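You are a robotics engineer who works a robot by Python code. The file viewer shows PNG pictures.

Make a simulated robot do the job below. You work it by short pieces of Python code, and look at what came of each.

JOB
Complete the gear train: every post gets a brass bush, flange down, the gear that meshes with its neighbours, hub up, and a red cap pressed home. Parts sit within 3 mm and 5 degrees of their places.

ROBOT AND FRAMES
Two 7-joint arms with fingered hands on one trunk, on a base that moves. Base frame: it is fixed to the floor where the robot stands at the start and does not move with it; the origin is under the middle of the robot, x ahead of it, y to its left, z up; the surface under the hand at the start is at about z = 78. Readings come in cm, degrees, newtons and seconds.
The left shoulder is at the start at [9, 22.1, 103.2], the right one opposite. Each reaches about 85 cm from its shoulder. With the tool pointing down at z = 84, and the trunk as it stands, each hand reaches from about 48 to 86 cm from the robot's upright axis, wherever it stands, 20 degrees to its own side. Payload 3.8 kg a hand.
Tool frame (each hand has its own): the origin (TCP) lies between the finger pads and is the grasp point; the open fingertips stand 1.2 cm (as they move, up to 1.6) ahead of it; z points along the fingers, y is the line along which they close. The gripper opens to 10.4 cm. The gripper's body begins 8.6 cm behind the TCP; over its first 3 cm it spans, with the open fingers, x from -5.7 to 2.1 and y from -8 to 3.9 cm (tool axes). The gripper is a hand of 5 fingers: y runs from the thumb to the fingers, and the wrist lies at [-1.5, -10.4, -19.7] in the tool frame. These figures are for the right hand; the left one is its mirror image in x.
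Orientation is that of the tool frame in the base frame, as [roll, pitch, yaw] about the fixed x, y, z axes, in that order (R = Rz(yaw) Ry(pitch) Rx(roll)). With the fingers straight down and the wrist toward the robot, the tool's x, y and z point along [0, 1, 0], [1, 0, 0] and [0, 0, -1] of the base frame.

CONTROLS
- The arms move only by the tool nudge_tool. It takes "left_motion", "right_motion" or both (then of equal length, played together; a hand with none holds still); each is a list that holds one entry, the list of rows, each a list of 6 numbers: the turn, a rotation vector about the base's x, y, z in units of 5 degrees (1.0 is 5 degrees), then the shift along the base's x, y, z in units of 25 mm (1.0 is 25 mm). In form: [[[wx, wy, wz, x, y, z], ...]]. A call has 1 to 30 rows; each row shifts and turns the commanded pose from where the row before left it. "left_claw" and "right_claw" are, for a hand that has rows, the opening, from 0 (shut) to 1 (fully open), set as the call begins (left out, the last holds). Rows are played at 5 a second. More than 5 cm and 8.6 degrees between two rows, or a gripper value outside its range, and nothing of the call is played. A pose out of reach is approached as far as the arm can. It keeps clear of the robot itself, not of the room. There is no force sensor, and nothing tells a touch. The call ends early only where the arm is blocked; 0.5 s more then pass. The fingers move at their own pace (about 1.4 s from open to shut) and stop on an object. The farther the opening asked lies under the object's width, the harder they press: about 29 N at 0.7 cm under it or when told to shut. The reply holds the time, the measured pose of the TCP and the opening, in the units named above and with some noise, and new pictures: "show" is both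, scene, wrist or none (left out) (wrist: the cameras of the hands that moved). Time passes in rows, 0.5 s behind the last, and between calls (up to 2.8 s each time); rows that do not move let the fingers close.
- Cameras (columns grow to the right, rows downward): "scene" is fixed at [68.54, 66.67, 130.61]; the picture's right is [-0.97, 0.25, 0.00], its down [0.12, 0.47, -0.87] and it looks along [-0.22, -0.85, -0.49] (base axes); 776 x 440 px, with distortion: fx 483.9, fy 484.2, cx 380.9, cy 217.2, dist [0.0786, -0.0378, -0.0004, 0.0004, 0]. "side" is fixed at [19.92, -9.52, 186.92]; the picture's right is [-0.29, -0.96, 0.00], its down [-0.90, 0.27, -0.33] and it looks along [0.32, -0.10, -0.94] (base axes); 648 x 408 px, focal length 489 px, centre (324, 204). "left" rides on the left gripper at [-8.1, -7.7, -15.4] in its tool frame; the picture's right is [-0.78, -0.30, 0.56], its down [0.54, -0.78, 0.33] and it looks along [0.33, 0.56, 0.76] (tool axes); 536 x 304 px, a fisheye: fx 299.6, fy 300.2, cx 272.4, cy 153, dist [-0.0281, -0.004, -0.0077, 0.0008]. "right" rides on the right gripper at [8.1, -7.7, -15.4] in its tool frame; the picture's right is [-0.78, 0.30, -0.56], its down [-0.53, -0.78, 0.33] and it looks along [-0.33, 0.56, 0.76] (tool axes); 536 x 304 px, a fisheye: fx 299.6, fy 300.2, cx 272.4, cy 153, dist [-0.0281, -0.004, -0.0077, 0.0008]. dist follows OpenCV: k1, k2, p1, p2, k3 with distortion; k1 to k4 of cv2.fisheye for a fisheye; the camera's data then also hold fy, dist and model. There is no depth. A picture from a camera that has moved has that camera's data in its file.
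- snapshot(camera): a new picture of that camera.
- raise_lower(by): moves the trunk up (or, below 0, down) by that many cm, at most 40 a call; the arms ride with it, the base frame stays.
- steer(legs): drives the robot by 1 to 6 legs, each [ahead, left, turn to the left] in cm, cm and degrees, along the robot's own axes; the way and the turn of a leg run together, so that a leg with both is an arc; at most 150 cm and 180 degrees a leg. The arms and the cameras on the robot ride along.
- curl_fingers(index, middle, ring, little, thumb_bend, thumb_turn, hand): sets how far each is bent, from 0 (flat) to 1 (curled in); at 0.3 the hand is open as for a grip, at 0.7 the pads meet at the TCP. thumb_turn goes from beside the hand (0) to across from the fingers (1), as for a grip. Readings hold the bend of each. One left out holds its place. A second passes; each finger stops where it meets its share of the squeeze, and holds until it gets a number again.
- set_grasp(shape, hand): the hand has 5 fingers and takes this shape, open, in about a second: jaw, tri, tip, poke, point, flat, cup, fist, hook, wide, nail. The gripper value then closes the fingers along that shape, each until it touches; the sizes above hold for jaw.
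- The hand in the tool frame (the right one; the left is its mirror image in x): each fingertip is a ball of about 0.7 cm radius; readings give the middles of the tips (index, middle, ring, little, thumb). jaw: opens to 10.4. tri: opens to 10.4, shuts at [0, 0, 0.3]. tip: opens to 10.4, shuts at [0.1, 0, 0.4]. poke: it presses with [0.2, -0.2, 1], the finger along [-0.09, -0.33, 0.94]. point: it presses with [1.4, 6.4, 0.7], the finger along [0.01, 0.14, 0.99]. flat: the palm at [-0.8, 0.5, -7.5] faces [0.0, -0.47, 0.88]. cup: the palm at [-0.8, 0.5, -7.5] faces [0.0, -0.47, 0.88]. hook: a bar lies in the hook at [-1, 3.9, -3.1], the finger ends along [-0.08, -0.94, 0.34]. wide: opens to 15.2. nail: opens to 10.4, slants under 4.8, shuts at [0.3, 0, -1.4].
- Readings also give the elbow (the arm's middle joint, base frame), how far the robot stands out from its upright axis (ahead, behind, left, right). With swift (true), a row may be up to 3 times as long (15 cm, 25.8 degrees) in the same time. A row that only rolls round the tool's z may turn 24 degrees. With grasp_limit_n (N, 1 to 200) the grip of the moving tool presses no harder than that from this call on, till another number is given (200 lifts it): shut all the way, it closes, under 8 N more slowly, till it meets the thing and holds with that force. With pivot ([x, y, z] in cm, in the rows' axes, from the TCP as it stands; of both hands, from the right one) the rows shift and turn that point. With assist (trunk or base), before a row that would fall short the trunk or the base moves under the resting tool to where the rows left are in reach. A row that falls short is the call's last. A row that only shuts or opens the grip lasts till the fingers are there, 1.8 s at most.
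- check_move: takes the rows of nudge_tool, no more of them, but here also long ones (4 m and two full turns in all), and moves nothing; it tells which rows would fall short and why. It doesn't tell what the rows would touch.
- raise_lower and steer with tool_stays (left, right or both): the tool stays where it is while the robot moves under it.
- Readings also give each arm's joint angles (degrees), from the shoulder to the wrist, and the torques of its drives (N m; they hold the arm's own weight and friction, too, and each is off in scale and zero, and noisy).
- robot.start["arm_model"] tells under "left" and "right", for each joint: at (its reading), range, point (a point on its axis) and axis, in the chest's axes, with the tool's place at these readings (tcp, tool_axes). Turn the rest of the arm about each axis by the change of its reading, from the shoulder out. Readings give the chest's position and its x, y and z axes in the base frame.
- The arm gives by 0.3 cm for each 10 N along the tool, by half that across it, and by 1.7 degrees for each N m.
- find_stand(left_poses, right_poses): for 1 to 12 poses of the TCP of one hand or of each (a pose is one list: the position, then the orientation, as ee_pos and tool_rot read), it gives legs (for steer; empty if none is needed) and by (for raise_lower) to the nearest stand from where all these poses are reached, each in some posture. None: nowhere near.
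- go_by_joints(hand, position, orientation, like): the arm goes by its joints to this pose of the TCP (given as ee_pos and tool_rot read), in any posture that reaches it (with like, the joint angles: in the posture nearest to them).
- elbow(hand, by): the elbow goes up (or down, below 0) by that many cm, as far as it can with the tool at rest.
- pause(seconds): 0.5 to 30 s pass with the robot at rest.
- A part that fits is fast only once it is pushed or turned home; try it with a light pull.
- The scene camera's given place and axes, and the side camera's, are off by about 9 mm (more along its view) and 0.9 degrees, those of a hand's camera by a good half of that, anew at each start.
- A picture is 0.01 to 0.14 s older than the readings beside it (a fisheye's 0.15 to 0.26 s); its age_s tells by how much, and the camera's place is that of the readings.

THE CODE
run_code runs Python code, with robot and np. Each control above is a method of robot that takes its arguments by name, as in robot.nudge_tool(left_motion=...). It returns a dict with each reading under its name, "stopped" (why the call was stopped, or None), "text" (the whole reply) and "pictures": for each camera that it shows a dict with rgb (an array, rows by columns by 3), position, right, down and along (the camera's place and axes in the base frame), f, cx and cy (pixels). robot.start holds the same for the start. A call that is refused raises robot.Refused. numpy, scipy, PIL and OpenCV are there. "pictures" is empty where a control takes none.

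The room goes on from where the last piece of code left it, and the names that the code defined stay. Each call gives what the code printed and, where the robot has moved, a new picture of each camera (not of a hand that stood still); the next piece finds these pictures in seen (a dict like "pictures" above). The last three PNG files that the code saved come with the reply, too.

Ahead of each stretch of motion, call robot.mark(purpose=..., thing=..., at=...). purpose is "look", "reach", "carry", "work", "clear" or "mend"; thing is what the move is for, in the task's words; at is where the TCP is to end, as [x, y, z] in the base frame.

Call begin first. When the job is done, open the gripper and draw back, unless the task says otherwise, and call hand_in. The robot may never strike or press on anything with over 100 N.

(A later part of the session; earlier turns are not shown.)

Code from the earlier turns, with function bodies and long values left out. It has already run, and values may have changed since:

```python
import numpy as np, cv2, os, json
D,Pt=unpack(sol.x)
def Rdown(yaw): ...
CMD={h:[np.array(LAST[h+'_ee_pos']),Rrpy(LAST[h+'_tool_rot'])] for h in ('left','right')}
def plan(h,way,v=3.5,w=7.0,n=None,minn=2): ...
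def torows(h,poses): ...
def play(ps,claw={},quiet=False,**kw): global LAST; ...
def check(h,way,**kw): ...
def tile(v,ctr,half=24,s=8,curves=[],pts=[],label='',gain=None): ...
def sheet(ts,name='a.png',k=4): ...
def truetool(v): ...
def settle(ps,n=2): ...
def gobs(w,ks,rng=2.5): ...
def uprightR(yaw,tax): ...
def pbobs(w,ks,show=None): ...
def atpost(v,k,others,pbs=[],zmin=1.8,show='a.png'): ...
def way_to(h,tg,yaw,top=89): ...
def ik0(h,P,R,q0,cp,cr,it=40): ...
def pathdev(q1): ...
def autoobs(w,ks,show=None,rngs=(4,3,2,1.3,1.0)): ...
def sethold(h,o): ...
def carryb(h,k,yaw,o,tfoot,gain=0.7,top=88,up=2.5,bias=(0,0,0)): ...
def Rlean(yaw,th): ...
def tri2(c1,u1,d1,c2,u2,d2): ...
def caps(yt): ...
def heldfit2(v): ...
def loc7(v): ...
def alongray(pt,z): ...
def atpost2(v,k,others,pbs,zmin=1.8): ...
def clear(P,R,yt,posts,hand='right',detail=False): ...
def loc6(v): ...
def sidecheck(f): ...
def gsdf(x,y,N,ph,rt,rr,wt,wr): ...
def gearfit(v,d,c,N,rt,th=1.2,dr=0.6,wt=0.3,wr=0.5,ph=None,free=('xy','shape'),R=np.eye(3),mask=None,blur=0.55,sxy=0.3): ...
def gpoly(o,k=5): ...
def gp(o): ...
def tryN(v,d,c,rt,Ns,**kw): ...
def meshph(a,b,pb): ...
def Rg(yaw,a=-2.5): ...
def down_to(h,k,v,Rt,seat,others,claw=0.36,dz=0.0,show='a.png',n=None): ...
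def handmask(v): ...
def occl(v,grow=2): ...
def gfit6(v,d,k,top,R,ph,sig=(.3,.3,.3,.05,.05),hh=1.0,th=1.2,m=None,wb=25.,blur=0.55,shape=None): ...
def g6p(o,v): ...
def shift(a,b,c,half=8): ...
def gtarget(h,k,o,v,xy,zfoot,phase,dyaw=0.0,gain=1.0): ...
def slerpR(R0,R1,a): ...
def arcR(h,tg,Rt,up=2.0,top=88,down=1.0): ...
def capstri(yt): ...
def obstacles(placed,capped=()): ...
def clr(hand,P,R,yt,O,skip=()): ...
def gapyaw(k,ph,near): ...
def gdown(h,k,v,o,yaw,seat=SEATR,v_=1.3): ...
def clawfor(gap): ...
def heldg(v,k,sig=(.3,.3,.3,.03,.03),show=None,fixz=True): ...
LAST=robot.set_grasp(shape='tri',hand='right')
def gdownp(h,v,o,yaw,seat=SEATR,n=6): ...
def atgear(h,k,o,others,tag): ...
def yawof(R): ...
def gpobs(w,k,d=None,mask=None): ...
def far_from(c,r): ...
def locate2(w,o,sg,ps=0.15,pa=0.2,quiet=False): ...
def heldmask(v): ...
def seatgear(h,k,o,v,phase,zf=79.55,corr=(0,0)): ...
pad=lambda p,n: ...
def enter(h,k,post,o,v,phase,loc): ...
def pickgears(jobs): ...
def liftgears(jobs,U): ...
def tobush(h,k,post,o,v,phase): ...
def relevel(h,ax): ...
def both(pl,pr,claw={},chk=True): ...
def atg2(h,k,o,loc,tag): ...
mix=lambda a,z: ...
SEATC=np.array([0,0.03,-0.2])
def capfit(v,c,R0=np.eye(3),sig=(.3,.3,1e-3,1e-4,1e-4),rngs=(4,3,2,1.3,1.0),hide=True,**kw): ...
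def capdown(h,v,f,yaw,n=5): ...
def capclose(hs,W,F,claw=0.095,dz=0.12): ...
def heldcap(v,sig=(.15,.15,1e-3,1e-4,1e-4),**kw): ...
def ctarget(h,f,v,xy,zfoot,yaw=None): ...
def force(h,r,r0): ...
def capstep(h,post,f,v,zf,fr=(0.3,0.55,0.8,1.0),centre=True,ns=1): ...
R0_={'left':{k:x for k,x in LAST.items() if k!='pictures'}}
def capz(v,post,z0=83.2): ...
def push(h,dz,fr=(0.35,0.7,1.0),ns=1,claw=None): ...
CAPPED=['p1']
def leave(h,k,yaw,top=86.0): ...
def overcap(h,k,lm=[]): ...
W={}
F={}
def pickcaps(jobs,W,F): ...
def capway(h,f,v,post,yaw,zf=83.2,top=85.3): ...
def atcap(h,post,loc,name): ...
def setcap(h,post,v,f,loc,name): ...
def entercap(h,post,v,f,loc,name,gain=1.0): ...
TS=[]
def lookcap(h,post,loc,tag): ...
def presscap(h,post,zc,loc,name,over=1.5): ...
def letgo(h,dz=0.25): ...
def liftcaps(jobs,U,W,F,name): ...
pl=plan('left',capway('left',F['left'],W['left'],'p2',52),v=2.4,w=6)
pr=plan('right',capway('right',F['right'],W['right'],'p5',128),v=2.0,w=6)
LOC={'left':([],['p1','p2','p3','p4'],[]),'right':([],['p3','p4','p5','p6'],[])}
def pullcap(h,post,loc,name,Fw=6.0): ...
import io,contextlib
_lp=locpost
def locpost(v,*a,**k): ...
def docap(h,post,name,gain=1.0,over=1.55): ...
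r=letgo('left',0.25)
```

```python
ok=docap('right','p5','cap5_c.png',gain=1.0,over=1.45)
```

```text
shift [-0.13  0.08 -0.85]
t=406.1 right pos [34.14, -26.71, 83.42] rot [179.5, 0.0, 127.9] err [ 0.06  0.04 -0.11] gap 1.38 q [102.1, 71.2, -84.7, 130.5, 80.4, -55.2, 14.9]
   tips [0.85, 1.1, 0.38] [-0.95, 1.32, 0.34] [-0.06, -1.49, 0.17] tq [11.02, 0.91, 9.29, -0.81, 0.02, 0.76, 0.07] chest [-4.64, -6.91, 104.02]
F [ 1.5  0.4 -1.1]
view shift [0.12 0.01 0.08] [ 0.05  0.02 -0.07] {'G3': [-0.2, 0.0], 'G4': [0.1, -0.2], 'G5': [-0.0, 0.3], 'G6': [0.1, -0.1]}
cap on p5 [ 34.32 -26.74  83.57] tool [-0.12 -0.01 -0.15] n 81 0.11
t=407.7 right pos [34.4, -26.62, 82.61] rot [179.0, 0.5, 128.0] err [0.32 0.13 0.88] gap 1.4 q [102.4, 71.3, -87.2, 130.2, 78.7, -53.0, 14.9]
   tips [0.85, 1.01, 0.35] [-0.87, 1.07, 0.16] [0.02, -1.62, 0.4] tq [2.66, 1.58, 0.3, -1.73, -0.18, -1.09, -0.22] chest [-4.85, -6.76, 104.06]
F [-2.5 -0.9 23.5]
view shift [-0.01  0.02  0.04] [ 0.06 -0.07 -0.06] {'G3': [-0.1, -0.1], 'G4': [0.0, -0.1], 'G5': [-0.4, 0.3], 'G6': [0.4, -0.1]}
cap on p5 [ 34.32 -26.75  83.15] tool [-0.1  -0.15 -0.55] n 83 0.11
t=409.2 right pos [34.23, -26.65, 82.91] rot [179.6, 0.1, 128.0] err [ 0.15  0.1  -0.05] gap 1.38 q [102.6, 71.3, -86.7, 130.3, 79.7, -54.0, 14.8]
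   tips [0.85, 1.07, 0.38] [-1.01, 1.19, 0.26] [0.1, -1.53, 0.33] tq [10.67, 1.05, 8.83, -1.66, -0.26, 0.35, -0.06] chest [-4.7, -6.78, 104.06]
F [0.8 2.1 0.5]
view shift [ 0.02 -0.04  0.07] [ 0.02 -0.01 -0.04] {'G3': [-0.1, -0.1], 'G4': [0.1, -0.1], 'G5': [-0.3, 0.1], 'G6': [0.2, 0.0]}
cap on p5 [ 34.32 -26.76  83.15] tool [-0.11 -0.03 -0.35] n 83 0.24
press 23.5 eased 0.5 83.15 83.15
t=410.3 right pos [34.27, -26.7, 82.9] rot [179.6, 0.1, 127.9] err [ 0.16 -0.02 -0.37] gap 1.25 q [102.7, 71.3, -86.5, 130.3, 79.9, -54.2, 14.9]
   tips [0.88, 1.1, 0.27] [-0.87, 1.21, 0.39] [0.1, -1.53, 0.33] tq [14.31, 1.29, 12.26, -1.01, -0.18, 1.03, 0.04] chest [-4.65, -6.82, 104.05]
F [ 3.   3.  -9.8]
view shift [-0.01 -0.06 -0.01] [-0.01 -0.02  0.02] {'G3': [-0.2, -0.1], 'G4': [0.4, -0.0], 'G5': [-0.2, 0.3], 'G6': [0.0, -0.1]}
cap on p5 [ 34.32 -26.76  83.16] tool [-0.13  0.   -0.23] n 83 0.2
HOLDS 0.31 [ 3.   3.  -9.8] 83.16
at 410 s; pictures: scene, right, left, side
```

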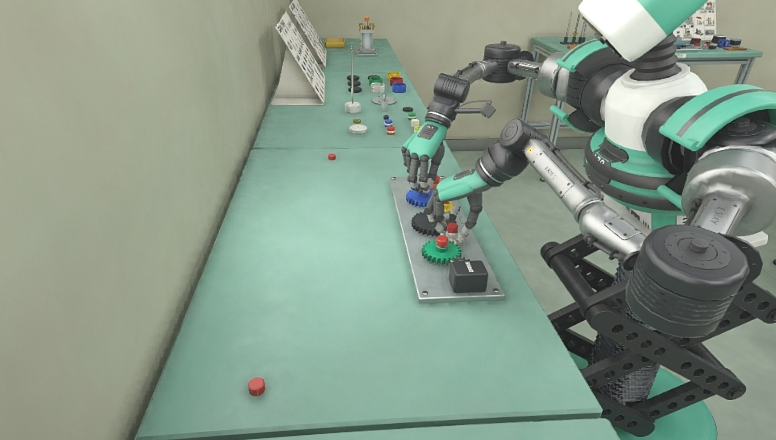

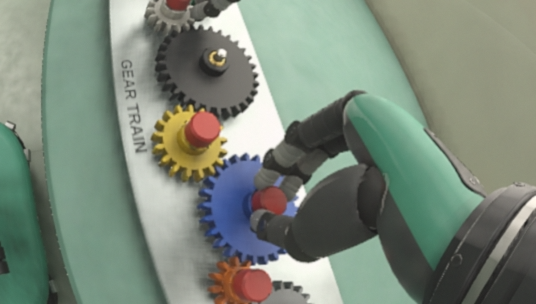

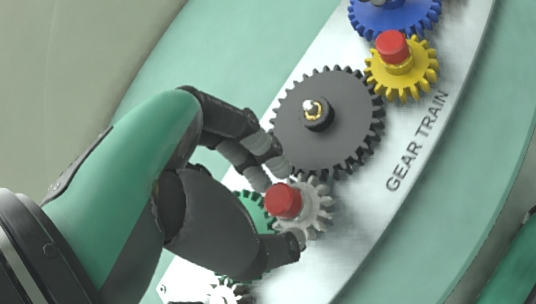

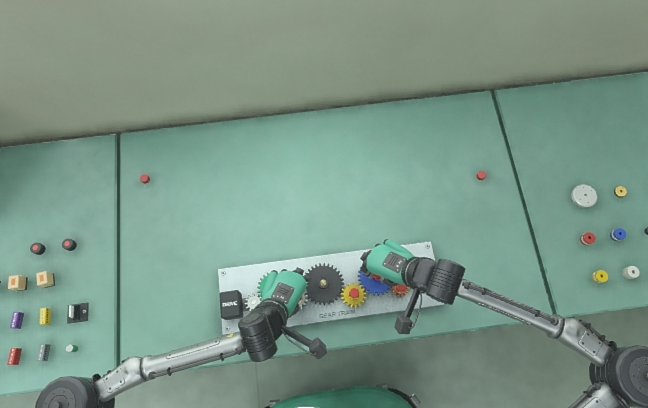

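```python
r=letgo('right',0.3); CAPPED.append('p5'); print(r['right_finger_gap'])
g=lookcap('right','p5',LOC['right'],'free')
pl=plan('left',leave('left','c1',90),v=3.5,w=6); pr=plan('right',leave('right','c7',105),v=3.0,w=6)
print([p.round(1).tolist() for p,_ in pl[:5]]); print([p.round(1).tolist() for p,_ in pr[:5]],len(pl),len(pr))
robot.mark(purpose='reach',thing='red caps',at=[50.2,-58.9,79.1])
r=both(pl,pr)
W['left'],F['left']=overcap('left','c1'); W['right'],F['right']=overcap('right','c7')
sheet([tile(W[k],F[k]['curve'].mean(0),half=45,s=6,curves=[F[k]['curve']]) for k in ('left','right')],'over_c1c7.png')
```

```text
1.66
view shift [ 0.07 -0.1   0.02] [-0.    0.01 -0.04] {'G3': [-0.1, -0.1], 'G4': [0.2, -0.0], 'G5': [-0.2, 0.4], 'G6': [0.2, -0.1]}
cap on p5 [ 34.32 -26.75  83.18] tool [-0.12 -0.05 -0.27] n 92 0.19
[[34.9, -8.5, 83.7], [35.7, -7.9, 85.5], [38.3, -6.1, 85.9], [41.0, -4.2, 86.0], [43.7, -2.3, 86.0]]
[[34.1, -26.7, 83.8], [34.3, -27.1, 85.5], [35.5, -29.6, 85.9], [36.8, -32.1, 86.0], [38.0, -34.6, 86.0]] 17 16
t=415.4 left pos [72.78, 18.01, 82.18] rot [179.9, -0.1, 90.2] err [-0.12 -0.07  0.18] gap 3.03 q [97.5, 35.5, -69.9, 42.9, 63.7, -58.9, 17.2]
   tips [-0.9, 2.32, 0.33] [0.86, 2.12, 0.43] [-0.06, -2.34, 0.37] tq [17.38, 0.29, 5.88, 3.56, -0.2, 0.68, -0.02] chest [-4.84, -6.76, 104.19]
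t=415.4 right pos [50.38, -58.85, 81.62] rot [-179.8, 0.0, 105.1] err [ 0.19  0.06 -0.38] gap 3.1 q [99.3, 59.8, -81.1, 61.2, 101.8, -57.1, -27.9]
   tips [0.9, 2.26, 0.38] [-0.87, 2.17, 0.3] [0.13, -2.34, 0.27] tq [16.47, 1.46, 9.56, -0.98, 0.28, 0.76, 0.02] chest [-4.84, -6.76, 104.19]
view shift [0.02 0.07 0.04] [-0.01 -0.05  0.01] {'c1': [-0.0, 0.0]}
cap top [72.9  18.08 79.35] lean [-0.  0.] tool [-0.    0.21  2.99] n 100 rms 0.10
view shift [0.13 0.07 0.07] [ 0.07  0.04 -0.  ] {'c7': [0.0, -0.0]}
cap top [ 50.19 -58.91  79.35] lean [-0.  0.] tool [-0.16 -0.26  2.41] n 81 rms 0.09
at 415 s; pictures: scene, right, left, side, over_c1c7.png
```

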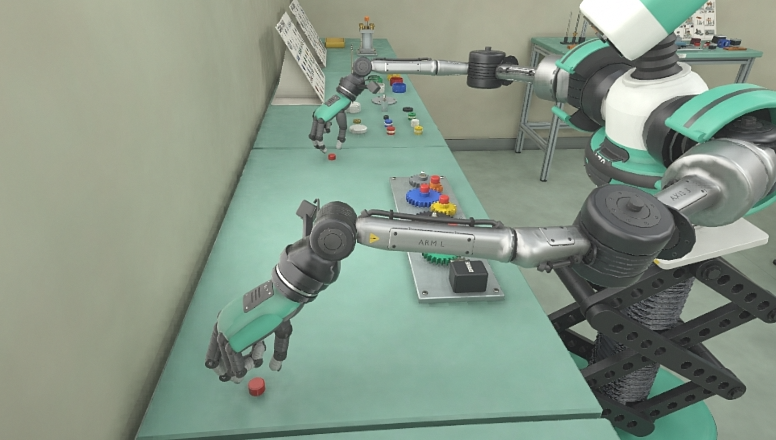

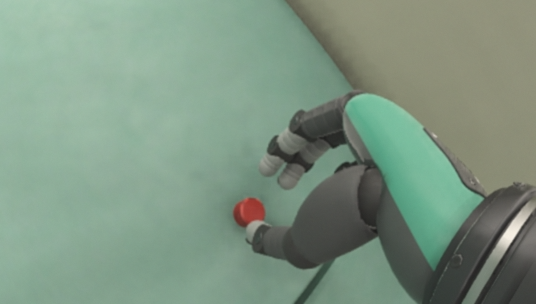

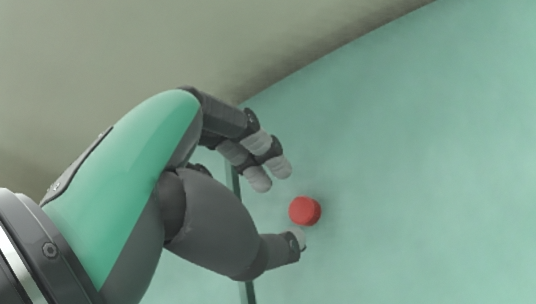

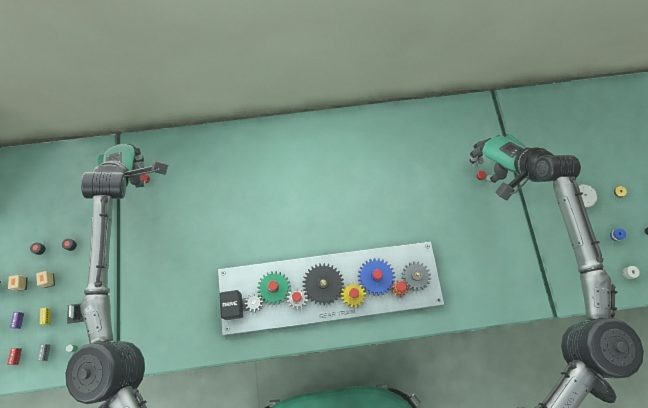

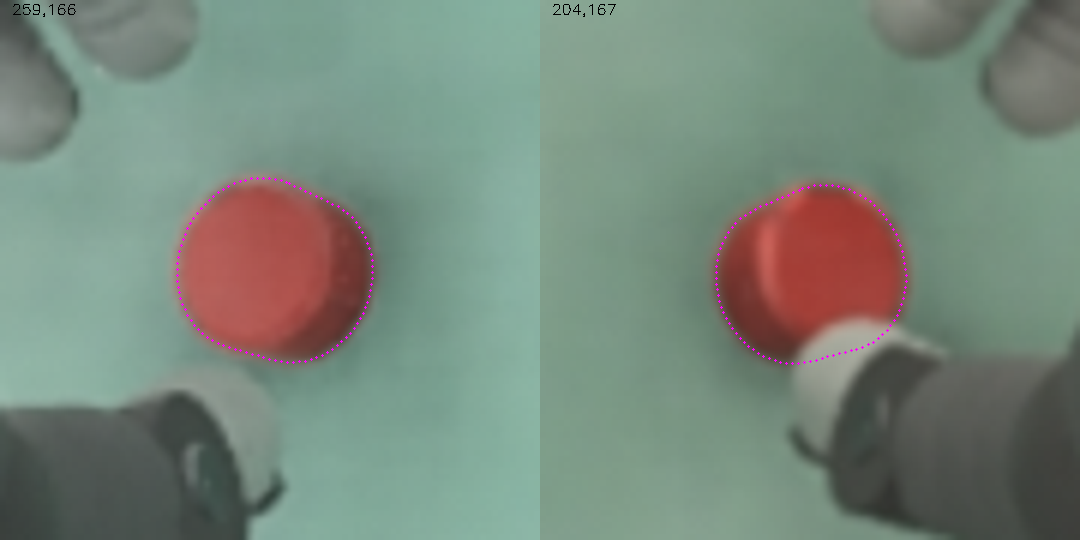

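```python
ZP={'left':79.06,'right':79.24}
def capdown(h,v,f,yaw,n=5):
    P,R=truetool(v); Rt=Rdown(yaw)@R.T@CMD[h][1]
    p=CMD[h][0]+(f['top']-Rdown(yaw)@SEATC-P); p0=CMD[h][0]; p[2]=ZP[h]
    a=np.r_[p[:2],max(p[2]+1.7,p0[2]*0.5+p[2]*0.5)]
    return plan(h,[(a,Rt),(p,Rt)],v=1.3,w=5,n=n)
rb={k:x for k,x in LAST.items() if k!='pictures'}
jobs={'left':('c1',90),'right':('c7',105)}
U=pickcaps(jobs,W,F)
for k in jobs: print(k,force(k,LAST,rb).round(1),LAST[k+'_bend'])
sheet([tile(U[k],F[k]['curve'].mean(0),half=30,s=9,curves=[F[k]['curve']]) for k in ('left','right')],'held_c1c7.png')
```

```text
t=417.1 left pos [73.02, 18.16, 79.37] rot [180.0, 0.4, 90.2] err [-0.07  0.07  0.31] gap 3.04 q [95.0, 33.4, -69.1, 38.8, 63.9, -55.4, 15.4]
   tips [-0.9, 2.32, 0.33] [0.86, 2.12, 0.43] [0.01, -2.35, 0.23] tq [16.6, -0.5, 4.59, 2.65, -0.04, 0.25, -0.04] chest [-4.82, -6.81, 104.26]
t=417.1 right pos [50.09, -59.13, 79.28] rot [179.8, 0.2, 105.1] err [0.15 0.02 0.04] gap 3.09 q [96.0, 60.4, -80.7, 61.6, 102.4, -54.1, -29.3]
   tips [0.9, 2.26, 0.38] [-0.87, 2.17, 0.3] [0.03, -2.36, 0.24] tq [16.58, 1.77, 8.72, -0.63, 0.21, 0.6, 0.04] chest [-4.82, -6.81, 104.26]
cap top [72.9  18.08 79.35] lean [-0.  0.] tool [-0.05 -0.13  0.03] n 109 rms 0.10
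cap top [ 50.18 -58.91  79.35] lean [-0.  0.] tool [ 0.07  0.15 -0.07] n 106 rms 0.10
t=418.4 left pos [72.83, 18.09, 79.16] rot [180.0, 0.4, 90.2] err [-0.13  0.04  0.22] gap 1.37 q [94.7, 34.0, -69.1, 39.8, 63.8, -55.6, 16.0]
   tips [-0.87, 1.16, 0.42] [0.83, 1.18, 0.33] [-0.03, -1.59, 0.3] tq [14.69, 0.47, 4.15, 3.15, -0.16, 0.34, -0.04] chest [-4.85, -6.81, 104.26]
t=418.4 right pos [50.03, -59.1, 79.18] rot [179.7, 0.2, 105.1] err [ 0.01 -0.03  0.06] gap 1.51 q [95.8, 60.4, -80.6, 61.5, 102.4, -53.8, -29.3]
   tips [1.0, 1.61, 0.25] [-1.06, 1.14, 0.25] [-0.03, -1.09, 0.05] tq [15.59, 2.65, 8.36, -0.67, 0.15, 0.65, 0.04] chest [-4.85, -6.81, 104.26]
cap top [72.65 18.3  79.35] lean [-0.  0.] tool [ 0.02 -0.04  0.02] n 89 rms 0.11
cap top [ 50.61 -58.78  79.35] lean [-0. -0.] tool [ 0.1   0.36 -0.12] n 78 rms 0.10
left [-0.6 -0.   4.6] [0.66, 0.67, 0.98, 0.99, 0.63, 1.0]
right [0.4 0.3 1.7] [0.64, 0.68, 1.0, 1.0, 0.64, 1.0]
at 418 s; pictures: scene, right, left, side, held_c1c7.png
```

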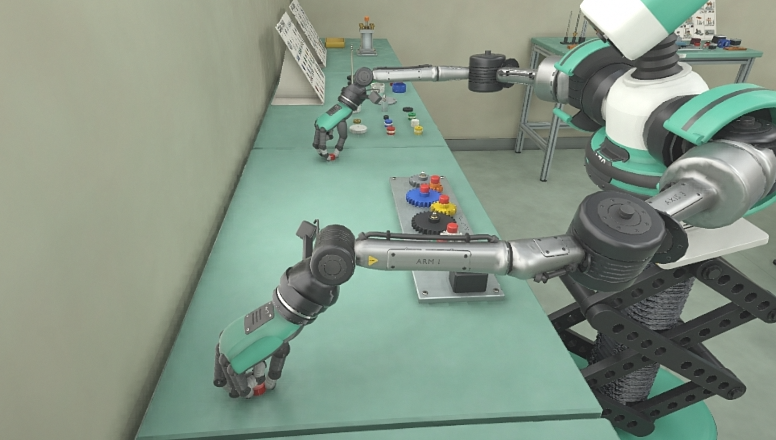

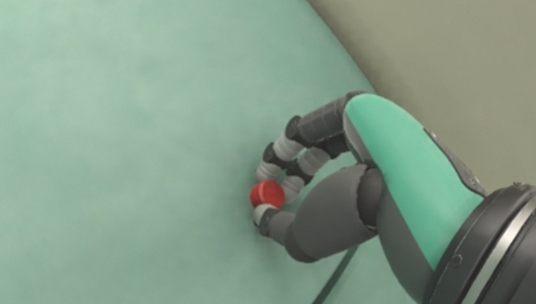

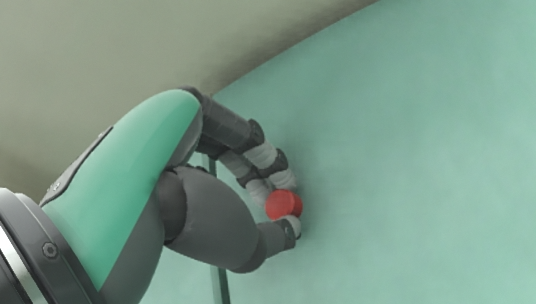

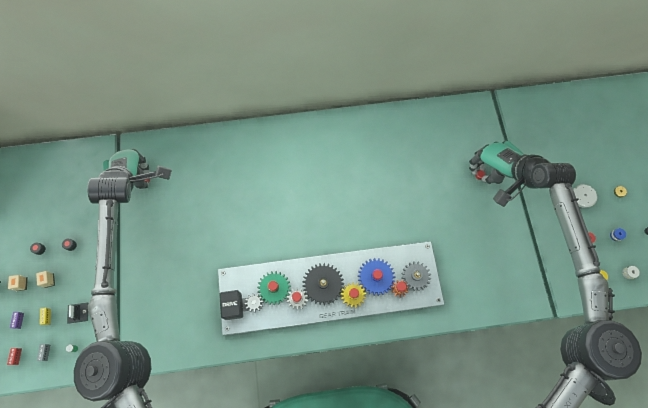

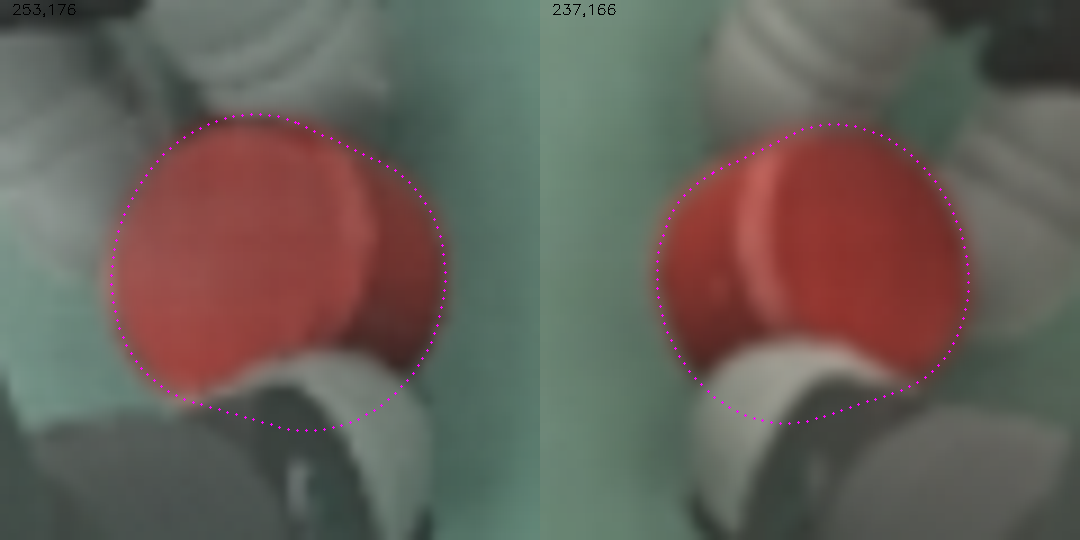

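```python
robot.mark(purpose='carry',thing='red caps',at=[31.9,-35.2,84.3])
liftcaps(jobs,U,W,F,'lift_c1c7a.png'); print(LAST['left_bend'],LAST['right_bend'])
sheet([tile(W[k],F[k]['curve'].mean(0),half=30,s=9,curves=[F[k]['curve']]) for k in ('left','right')],'lift_c1c7b.png')
pl=plan('left',capway('left',F['left'],W['left'],'p3',58),v=2.4,w=6); pr=plan('right',capway('right',F['right'],W['right'],'p7',128),v=2.0,w=6)
for i in range(max(len(pl),len(pr))):
    a=pl[min(i,len(pl)-1)][0]; b=pr[min(i,len(pr)-1)][0]; print(a.round(1),b.round(1),np.linalg.norm(a-b).round(1))
n=max(len(pl),len(pr)); print(robot.check_move(left_motion=[torows('left',pad(pl,n))],right_motion=[torows('right',pad(pr,n))])['text'])
```

```text
t=420.1 left pos [72.8, 18.02, 80.75] rot [-179.8, 0.3, 89.7] err [-0.16 -0.03  0.01] gap 1.36 q [95.8, 34.1, -68.7, 40.1, 63.9, -57.1, 15.2]
   tips [-0.87, 1.16, 0.42] [0.83, 1.18, 0.33] [0.11, -1.48, 0.22] tq [17.76, -0.13, 5.7, 3.49, -0.09, 0.64, -0.05] chest [-4.85, -6.92, 104.58]
t=420.1 right pos [50.11, -59.09, 80.83] rot [179.8, 0.2, 105.1] err [ 0.09 -0.02 -0.09] gap 1.65 q [98.0, 60.6, -81.8, 61.8, 102.6, -55.2, -28.6]
   tips [1.0, 1.61, 0.25] [-0.91, 1.25, 0.29] [-0.06, -1.22, 0.2] tq [16.53, 2.44, 9.4, -0.99, 0.27, 0.73, 0.0] chest [-4.85, -6.92, 104.58]
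cap top [72.72 18.13 81.  ] lean [ 0.1 -0.1] tool [ 0.04 -0.04 -0.05] n 91 rms 0.10
left moved [ 0.05  0.03 -0.  ]
cap top [72.72 18.13 81.  ] lean [-0.5 -0.1] tool [ 0.04 -0.04 -0.05] n 91 rms 0.11
cap top [ 50.4  -58.69  80.87] lean [0.2 0. ] tool [ 0.1   0.28 -0.12] n 86 rms 0.08
right moved [ 0.01 -0.09 -0.  ]
cap top [ 50.41 -58.69  80.87] lean [1.  0.6] tool [ 0.11  0.29 -0.12] n 86 rms 0.09
[0.66, 0.67, 1.0, 1.0, 0.63, 1.0] [0.64, 0.66, 1.0, 1.0, 0.64, 1.0]
[72.4 17.6 80.7] [ 49.7 -58.6  80.9] 79.5
[71.2 16.4 80.7] [ 48.8 -57.6  80.9] 77.3
[69.4 14.8 80.8] [ 47.7 -56.1  81. ] 74.2
[67.7 13.2 80.8] [ 46.5 -54.6  81.2] 71.0
[65.9 11.6 80.8] [ 45.3 -53.1  81.3] 67.9
[64.1 10.  80.9] [ 44.1 -51.6  81.5] 64.7
[62.4  8.4 80.9] [ 42.9 -50.1  81.8] 61.6
[60.6  6.8 81. ] [ 41.8 -48.6  82.2] 58.5
[58.8  5.2 81. ] [ 40.7 -47.3  83.1] 55.5
[57.1  3.5 81.1] [ 39.7 -46.   84. ] 52.5
[55.3  1.9 81.2] [ 38.6 -44.6  84.8] 49.5
[53.5  0.3 81.4] [ 37.5 -43.1  85. ] 46.4
[51.8 -1.3 81.5] [ 36.3 -41.6  85.1] 43.3
[50.  -2.9 81.6] [ 35.1 -40.1  85.1] 40.2
[48.3 -4.5 82.1] [ 33.9 -38.6  85.1] 37.1
[46.6 -6.  83. ] [ 32.7 -37.1  85.1] 34.2
[45.  -7.4 84.1] [ 31.9 -36.1  84.7] 31.5
[43.4 -8.9 84.8] [ 31.6 -35.7  84.5] 29.2
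[ 41.6 -10.5  85. ] [ 31.6 -35.7  84.5] 27.1
[ 39.9 -12.1  85.1] [ 31.6 -35.7  84.5] 24.9
[ 38.1 -13.8  85.1] [ 31.6 -35.7  84.5] 22.9
[ 36.9 -14.8  84.5] [ 31.6 -35.7  84.5] 21.5
[ 36.5 -15.2  84.2] [ 31.6 -35.7  84.5] 21.0
every row is in reach
left fingertips at the last pose, as now bent (base frame): [[36.9, -16.6, 83.7], [37.8, -15.1, 83.8], [37.3, -12.8, 90.6], [37.8, -11.7, 91.1], [35.1, -14.3, 83.9]]
right fingertips at the last pose, as now bent (base frame): [[32.2, -33.9, 84.1], [33.3, -35.5, 84.1], [32.9, -37.8, 91.0], [33.5, -38.9, 91.5], [30.8, -36.4, 84.2]]
at 420 s; pictures: scene, right, left, side, lift_c1c7a.png, lift_c1c7b.png
```

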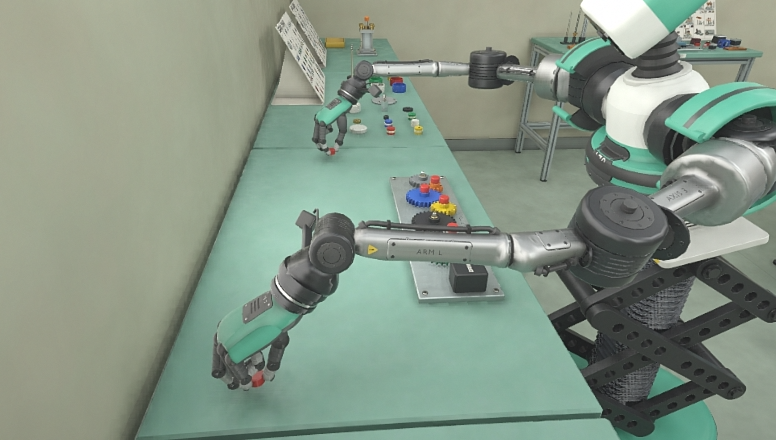

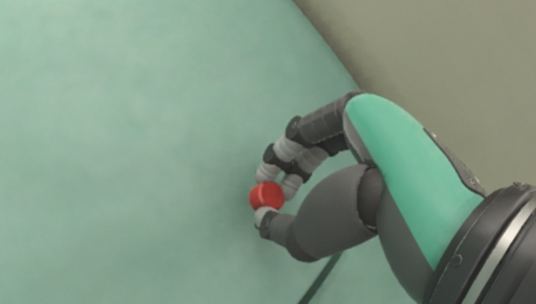

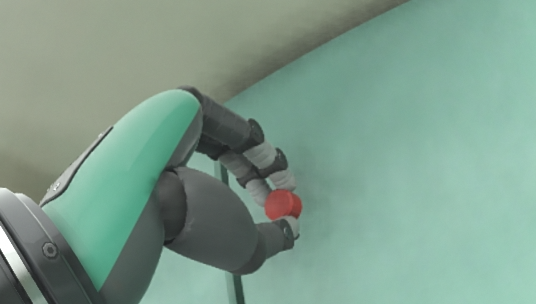

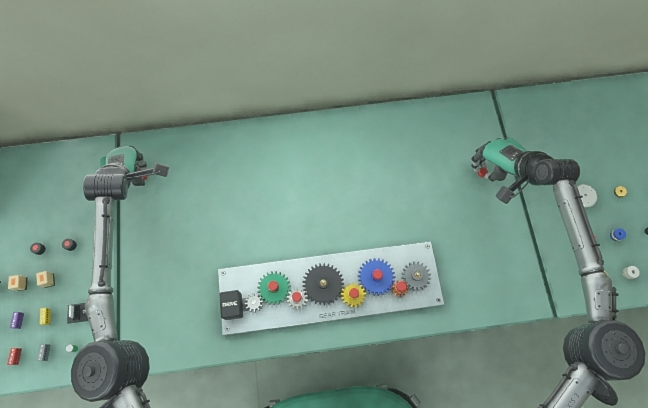

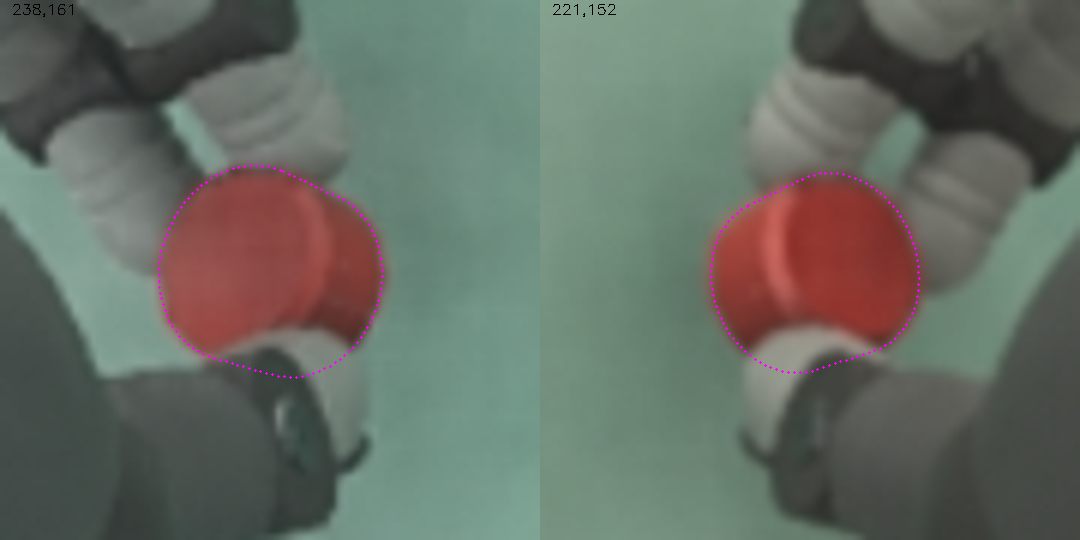

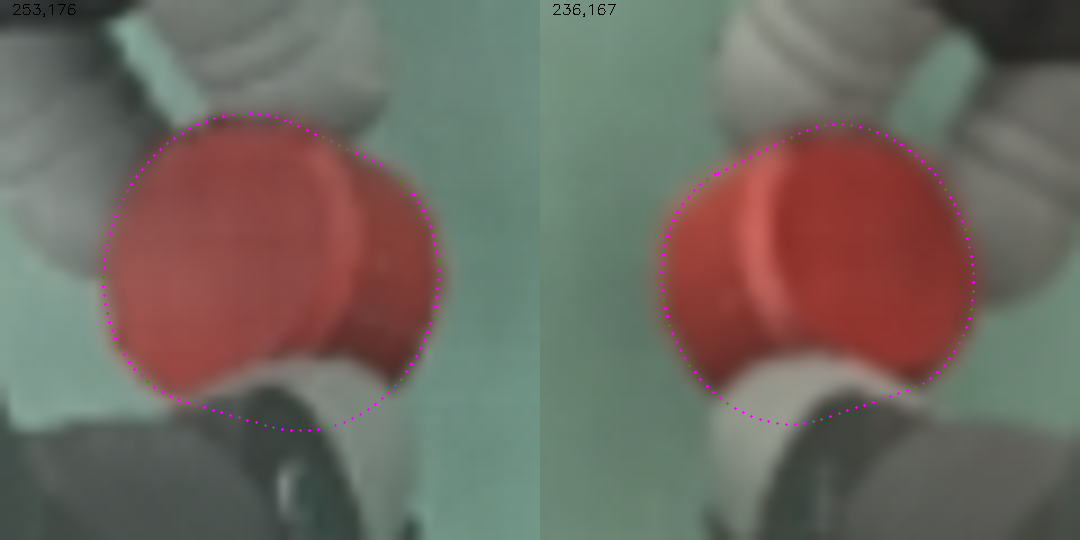

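```python
r=both(pl,pr,chk=False)
LOC={'left':([],['p2','p3','p4','p5'],[]),'right':([],['p4','p5','p6','p7'],[])}
W['left'],F['left']=atcap('left','p3',LOC['left'],'cap3_a.png')
W['right'],F['right']=atcap('right','p7',LOC['right'],'cap7_a.png'); print(LAST['left_bend'],LAST['right_bend'])
```

```text
t=425.6 left pos [36.22, -15.38, 84.0] rot [-180.0, 0.4, 58.1] err [-0.26 -0.16 -0.17] gap 1.25 q [94.0, 33.6, -77.2, 124.1, 51.2, -84.4, 64.7]
   tips [-0.87, 1.16, 0.42] [0.87, 1.06, 0.26] [-0.03, -1.47, 0.37] tq [12.41, -0.98, 8.41, 2.13, -0.59, 0.19, -0.05] chest [-4.84, -6.73, 104.11]
t=425.6 right pos [31.67, -35.58, 84.37] rot [179.9, 0.1, 128.2] err [ 0.07  0.08 -0.11] gap 1.63 q [97.7, 87.1, -78.9, 129.4, 94.6, -55.2, -6.1]
   tips [1.05, 1.42, 0.27] [-0.91, 1.25, 0.29] [-0.11, -1.26, 0.16] tq [8.61, 1.68, 9.21, -1.45, 0.07, 0.82, 0.01] chest [-4.84, -6.73, 104.11]
view shift [-0.06  0.04 -0.05] [0.02 0.07 0.01] {'G2': [0.2, -0.1], 'G3': [-0.1, 0.1], 'G4': [-0.4, 0.0], 'G5': [0.4, -0.1]}
cap top [ 36.33 -15.35  84.19] lean [0.1 0. ] tool [ 0.01 -0.05 -0.05] n 90 rms 0.15
moved [-0.03 -0.01  0.  ] off [ 0.07 -0.23  1.44]
cap top [ 36.32 -15.35  84.19] lean [-0.6  0.4] tool [ 0.01 -0.06 -0.05] n 90 rms 0.12
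view shift [ 0.01 -0.09  0.06] [-0.05  0.02 -0.03] {'G4': [0.0, -0.1], 'G5': [-0.2, 0.1], 'G6': [0.1, -0.2], 'G7': [0.1, 0.2]}
cap top [ 31.89 -35.29  84.58] lean [0.3 0.2] tool [ 0.06  0.26 -0.12] n 68 rms 0.09
moved [-0.05 -0.01  0.  ] off [ 0.   -0.08  1.82]
cap top [ 31.87 -35.3   84.58] lean [-0.9 -0.1] tool [ 0.07  0.25 -0.12] n 68 rms 0.09
[0.66, 0.67, 1.0, 1.0, 0.63, 1.0] [0.65, 0.67, 1.0, 1.0, 0.64, 1.0]
at 426 s; pictures: scene, right, left, side, cap3_a.png, cap7_a.png
```

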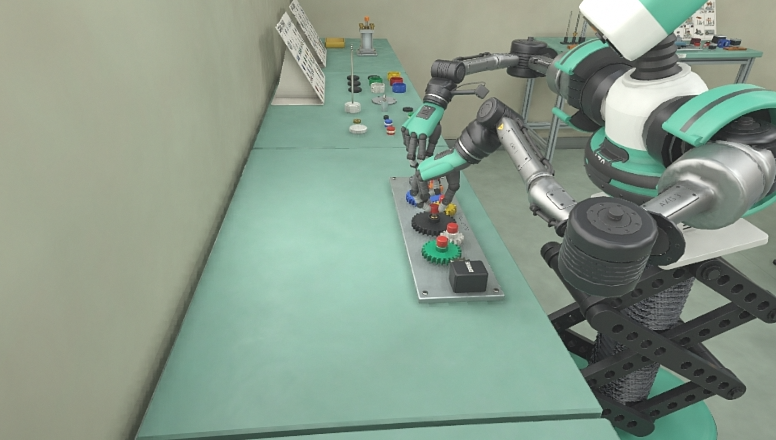

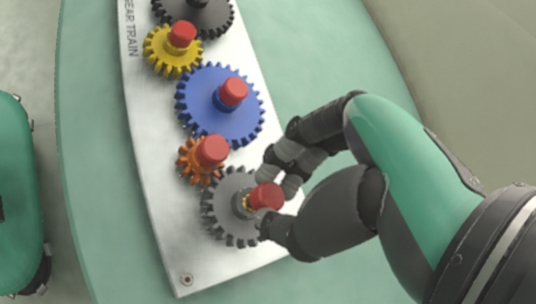

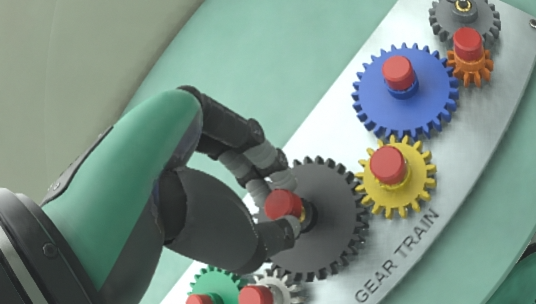

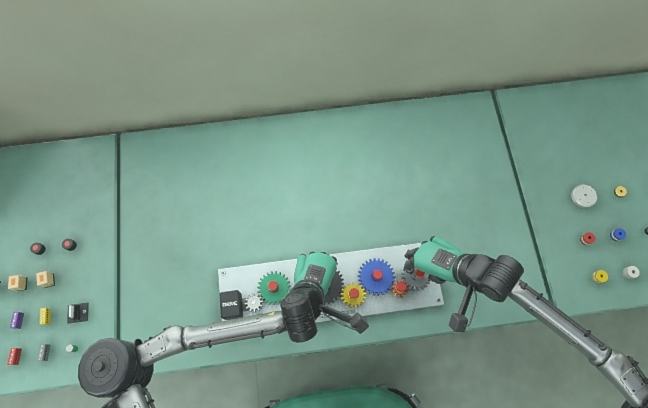

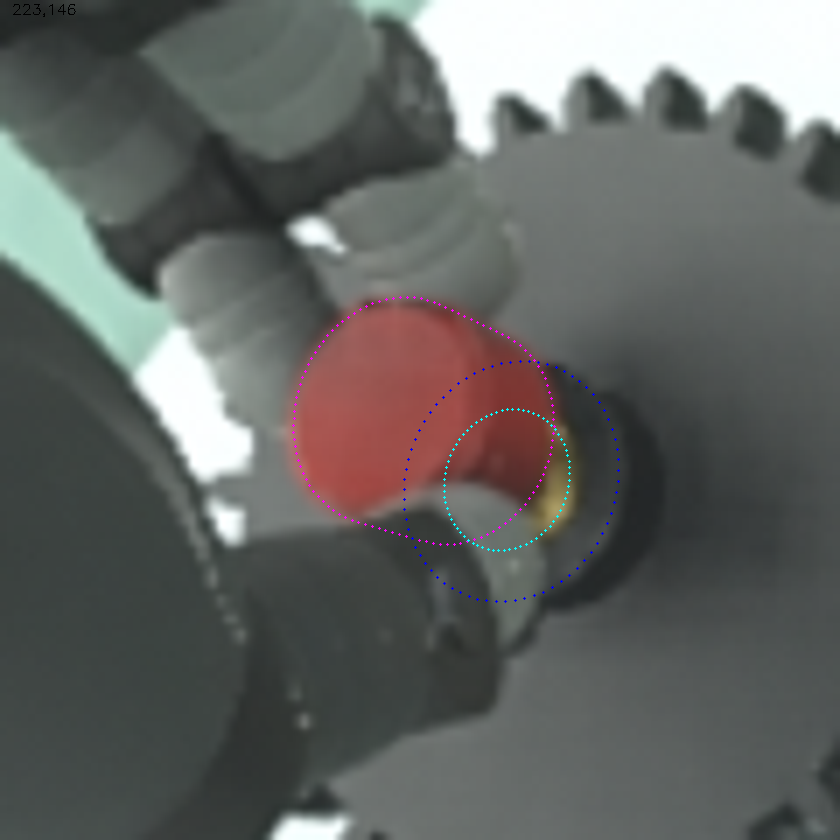

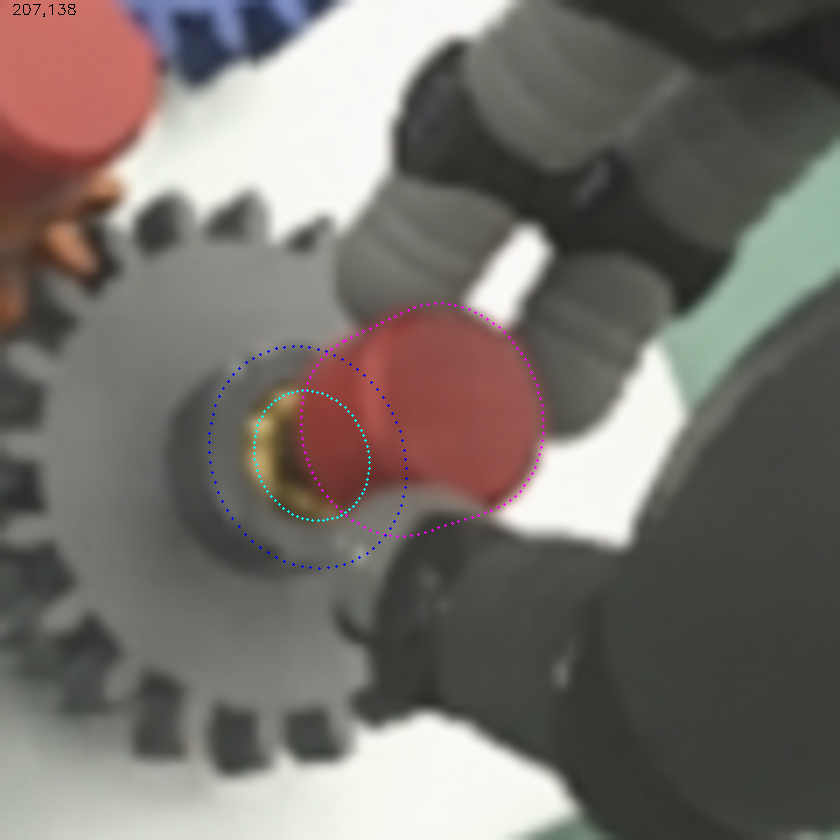

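```python
def pullcap(h,post,loc,name,Fw=6.0):
    F0=force(h,LAST,R0_[h]); dz=float(np.clip((F0[2]+Fw)/{'left':19,'right':26}[h],0.08,0.5)); lat=np.clip(F0[:2]/30,-0.1,0.1); p,R=CMD[h]
    r=play({h:settle([(p+np.r_[lat,dz]*a,R) for a in (0.6,1.0)],1)}); Fq=force(h,r,R0_[h]); print('F',Fq.round(1)); g=lookcap(h,post,loc,'pulled'); sheet(TS,name)
    ok=Fq[2]<-4 and Fq[2]<-2*np.linalg.norm(Fq[:2]) and abs(g['c'][2]-83.2)<0.1; print('HOLDS' if ok else 'CHECK PULL',round(dz,2),Fq.round(1),g['c'][2].round(2)); return ok
ok=docap('left','p3','cap3_b.png')
```

```text
shift [-0.06  0.23 -0.61]
t=427.3 left pos [36.31, -15.15, 83.53] rot [179.9, 0.5, 58.2] err [-0.1  -0.16 -0.02] gap 1.33 q [93.4, 34.3, -77.5, 124.7, 50.4, -83.9, 64.8]
   tips [-0.82, 1.18, 0.44] [0.89, 1.29, 0.35] [0.15, -1.62, 0.32] tq [11.17, -1.0, 6.89, 2.44, -0.09, -0.04, -0.04] chest [-4.84, -6.73, 104.11]
F [ 1.3 -0.5  3. ]
view shift [ 0.07  0.1  -0.  ] [ 0.   -0.02  0.08] {'G2': [-0.0, 0.1], 'G3': [0.1, -0.1], 'G4': [-0.6, 0.0], 'G5': [0.3, -0.0]}
cap on p3 [ 36.26 -15.11  83.8 ] tool [-0.02 -0.05 -0.08] n 92 0.2
t=429.0 left pos [36.27, -15.17, 82.5] rot [179.1, 0.4, 58.2] err [-0.14 -0.18  1.08] gap 1.43 q [92.0, 34.4, -78.5, 124.7, 47.8, -82.8, 65.1]
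   tips [-0.94, 1.08, 0.32] [0.93, 0.95, 0.08] [0.09, -1.53, 0.18] tq [3.6, -0.26, -2.24, 1.73, 2.06, -1.18, -0.16] chest [-4.95, -6.86, 104.19]
F [ 2.9 -0.5 23.7]
view shift [ 0.1   0.03 -0.04] [-0.01 -0.04 -0.08] {'G2': [0.4, 0.2], 'G3': [-0.2, -0.1], 'G4': [-0.8, -0.1], 'G5': [0.3, 0.1]}
cap on p3 [ 36.26 -15.14  83.11] tool [-0.   -0.06 -0.43] n 89 0.26
t=430.5 left pos [36.22, -15.02, 82.87] rot [180.0, 0.3, 58.2] err [-0.19 -0.03  0.12] gap 1.3 q [92.3, 34.3, -77.9, 124.6, 49.1, -83.6, 64.7]
   tips [-0.96, 1.27, 0.42] [0.88, 1.13, 0.25] [-0.02, -1.41, 0.2] tq [10.87, -0.98, 6.93, 2.72, 0.07, -0.02, -0.09] chest [-4.6, -6.83, 104.2]
F [ 2.1 -0.8  2.7]
view shift [ 0.03 -0.03  0.  ] [-0.03 -0.01 -0.02] {'G2': [0.1, 0.3], 'G3': [0.1, -0.1], 'G4': [-0.6, -0.3], 'G5': [0.3, 0.1]}
cap on p3 [ 36.26 -15.14  83.17] tool [-0.06 -0.01 -0.25] n 92 0.15
press 23.7 eased 2.7 83.11 83.17
t=431.2 left pos [36.34, -15.04, 82.91] rot [-179.7, 0.3, 58.1] err [-0.14 -0.02 -0.3 ] gap 1.28 q [92.4, 34.2, -77.7, 124.4, 49.5, -83.8, 64.5]
   tips [-0.96, 1.27, 0.42] [0.87, 1.09, 0.29] [-0.02, -1.41, 0.2] tq [14.45, -1.34, 10.99, 2.45, -1.02, 0.41, 0.01] chest [-4.55, -6.84, 104.19]
F [ 0.3 -0.6 -6.2]
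view shift [-0.03 -0.08 -0.01] [0.06 0.06 0.03] {'G2': [0.2, 0.1], 'G3': [-0.1, -0.1], 'G4': [-0.5, -0.1], 'G5': [0.6, 0.0]}
cap on p3 [ 36.26 -15.17  83.15] tool [-0.11 -0.03 -0.23] n 94 0.21
HOLDS 0.46 [ 0.3 -0.6 -6.2] 83.15
at 431 s; pictures: scene, left, side
```

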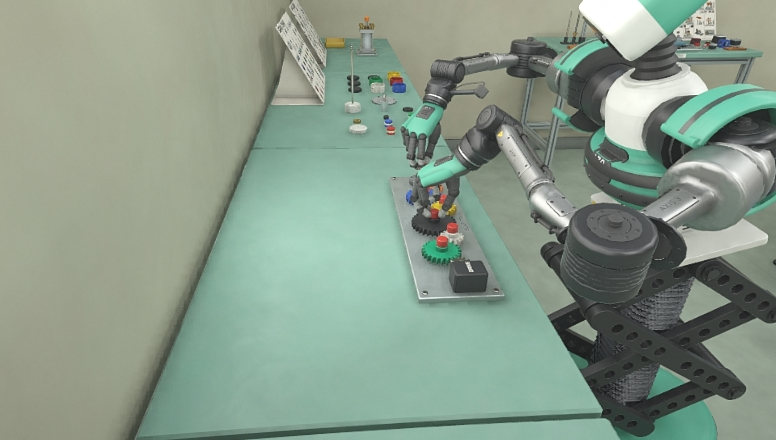

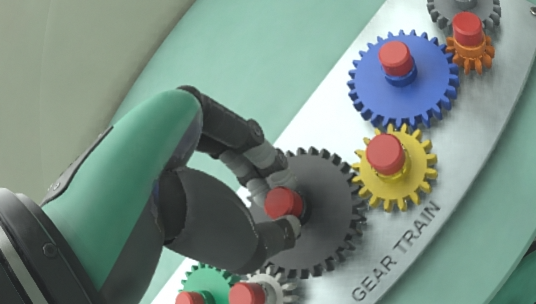

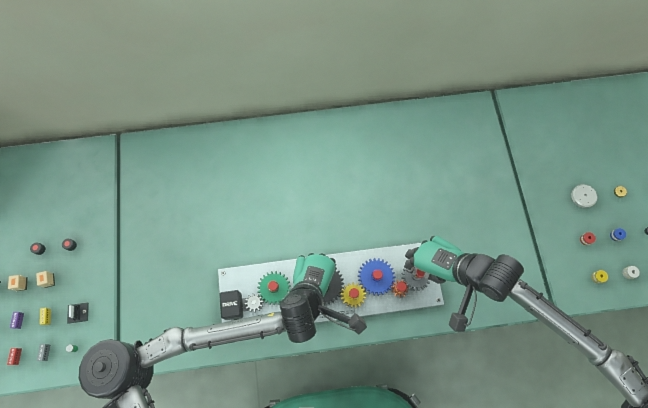

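```python
r=letgo('left',0.25); CAPPED.append('p3'); print(r['left_finger_gap'],force('left',r,R0_['left']).round(1))
g=lookcap('left','p3',LOC['left'],'free')
W['right'],F['right']=atcap('right','p7',LOC['right'],'cap7_b.png'); print(LAST['right_ee_pos'],CMD['right'][0],LAST['right_bend'])
print(check('right',[(CMD['right'][0]-[0,0,3.1],None)],v=1)[:60])
```

```text
1.83 [ 0.6 -0.1 -1.3]
view shift [ 0.03  0.03 -0.01] [0.04 0.   0.  ] {'G2': [0.3, 0.1], 'G3': [-0.2, -0.1], 'G4': [-0.6, 0.0], 'G5': [0.5, -0.0]}
cap on p3 [ 36.27 -15.17  83.1 ] tool [-0.11 -0.08 -0.04] n 95 0.21
view shift [0.   0.06 0.04] [ 0.03 -0.04 -0.01] {'G4': [0.0, -0.1], 'G5': [-0.4, 0.1], 'G6': [0.2, -0.3], 'G7': [0.1, 0.2]}
cap top [ 31.82 -35.37  84.58] lean [0.4 0.1] tool [ 0.1   0.15 -0.12] n 68 rms 0.13
moved [ 0.   -0.12 -0.  ] off [-0.07 -0.16  1.83]
cap top [ 31.83 -35.37  84.58] lean [1.2 0.1] tool [ 0.1   0.16 -0.12] n 68 rms 0.14
[31.86, -35.55, 84.43] [ 31.6  -35.66  84.48] [0.66, 0.67, 1.0, 1.0, 0.64, 1.0]
every row is in reach
right fingertips at the last pose, as
at 432 s; pictures: scene, left, side, cap7_b.png
```

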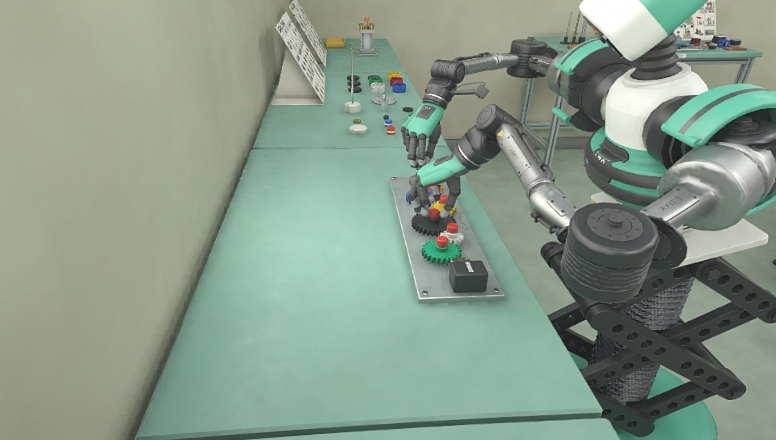

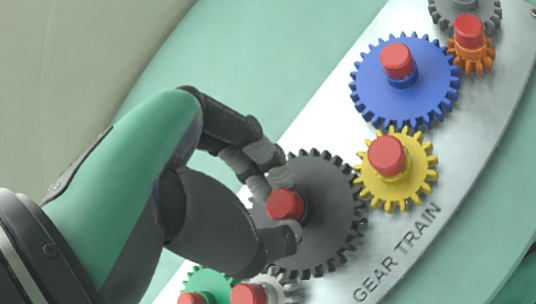

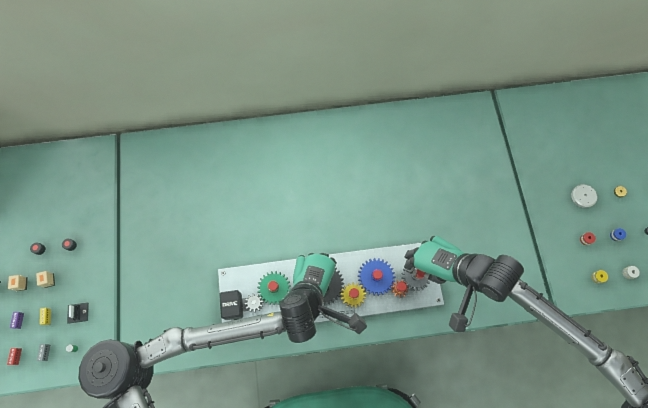

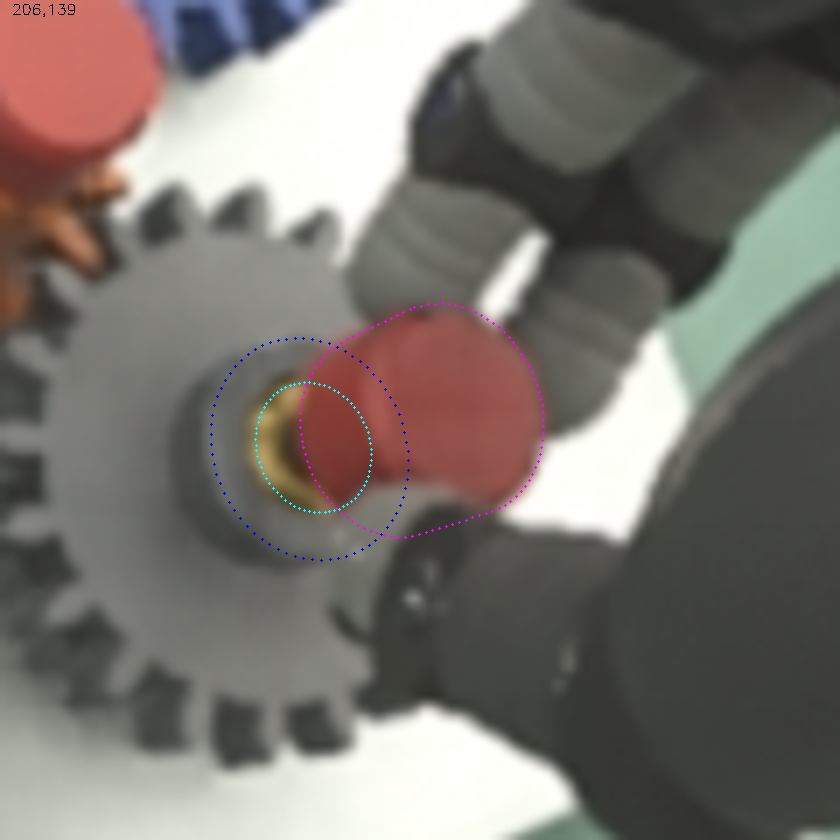

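```python
F['right']['foot']=F['right']['foot']+[0.06,0,0]   # this arm drifts ahead a little as it goes down
ok=docap('right','p7','cap7_c.png',gain=1.0,over=1.4)
```

```text
shift [ 0.01  0.16 -1.  ]
t=433.8 right pos [31.74, -35.45, 83.58] rot [179.8, 0.3, 128.1] err [0.13 0.05 0.11] gap 1.5 q [96.6, 87.1, -79.5, 129.6, 93.3, -53.7, -6.0]
   tips [0.91, 1.33, 0.28] [-0.83, 1.32, 0.29] [-0.11, -1.29, 0.24] tq [6.68, 2.15, 6.65, -0.81, 0.2, 0.08, 0.01] chest [-4.62, -6.81, 104.21]
F [2.8 0.1 3.8]
view shift [ 0.   -0.03  0.03] [ 0.01 -0.03 -0.08] {'G4': [-0.0, -0.1], 'G5': [-0.4, 0.1], 'G6': [0.2, -0.0], 'G7': [0.1, 0.0]}
cap on p7 [ 31.88 -35.22  83.76] tool [ 0.07  0.21 -0.12] n 83 0.19
NOT ENTERED
at 434 s; pictures: scene, right, left, side, cap7_c.png
```

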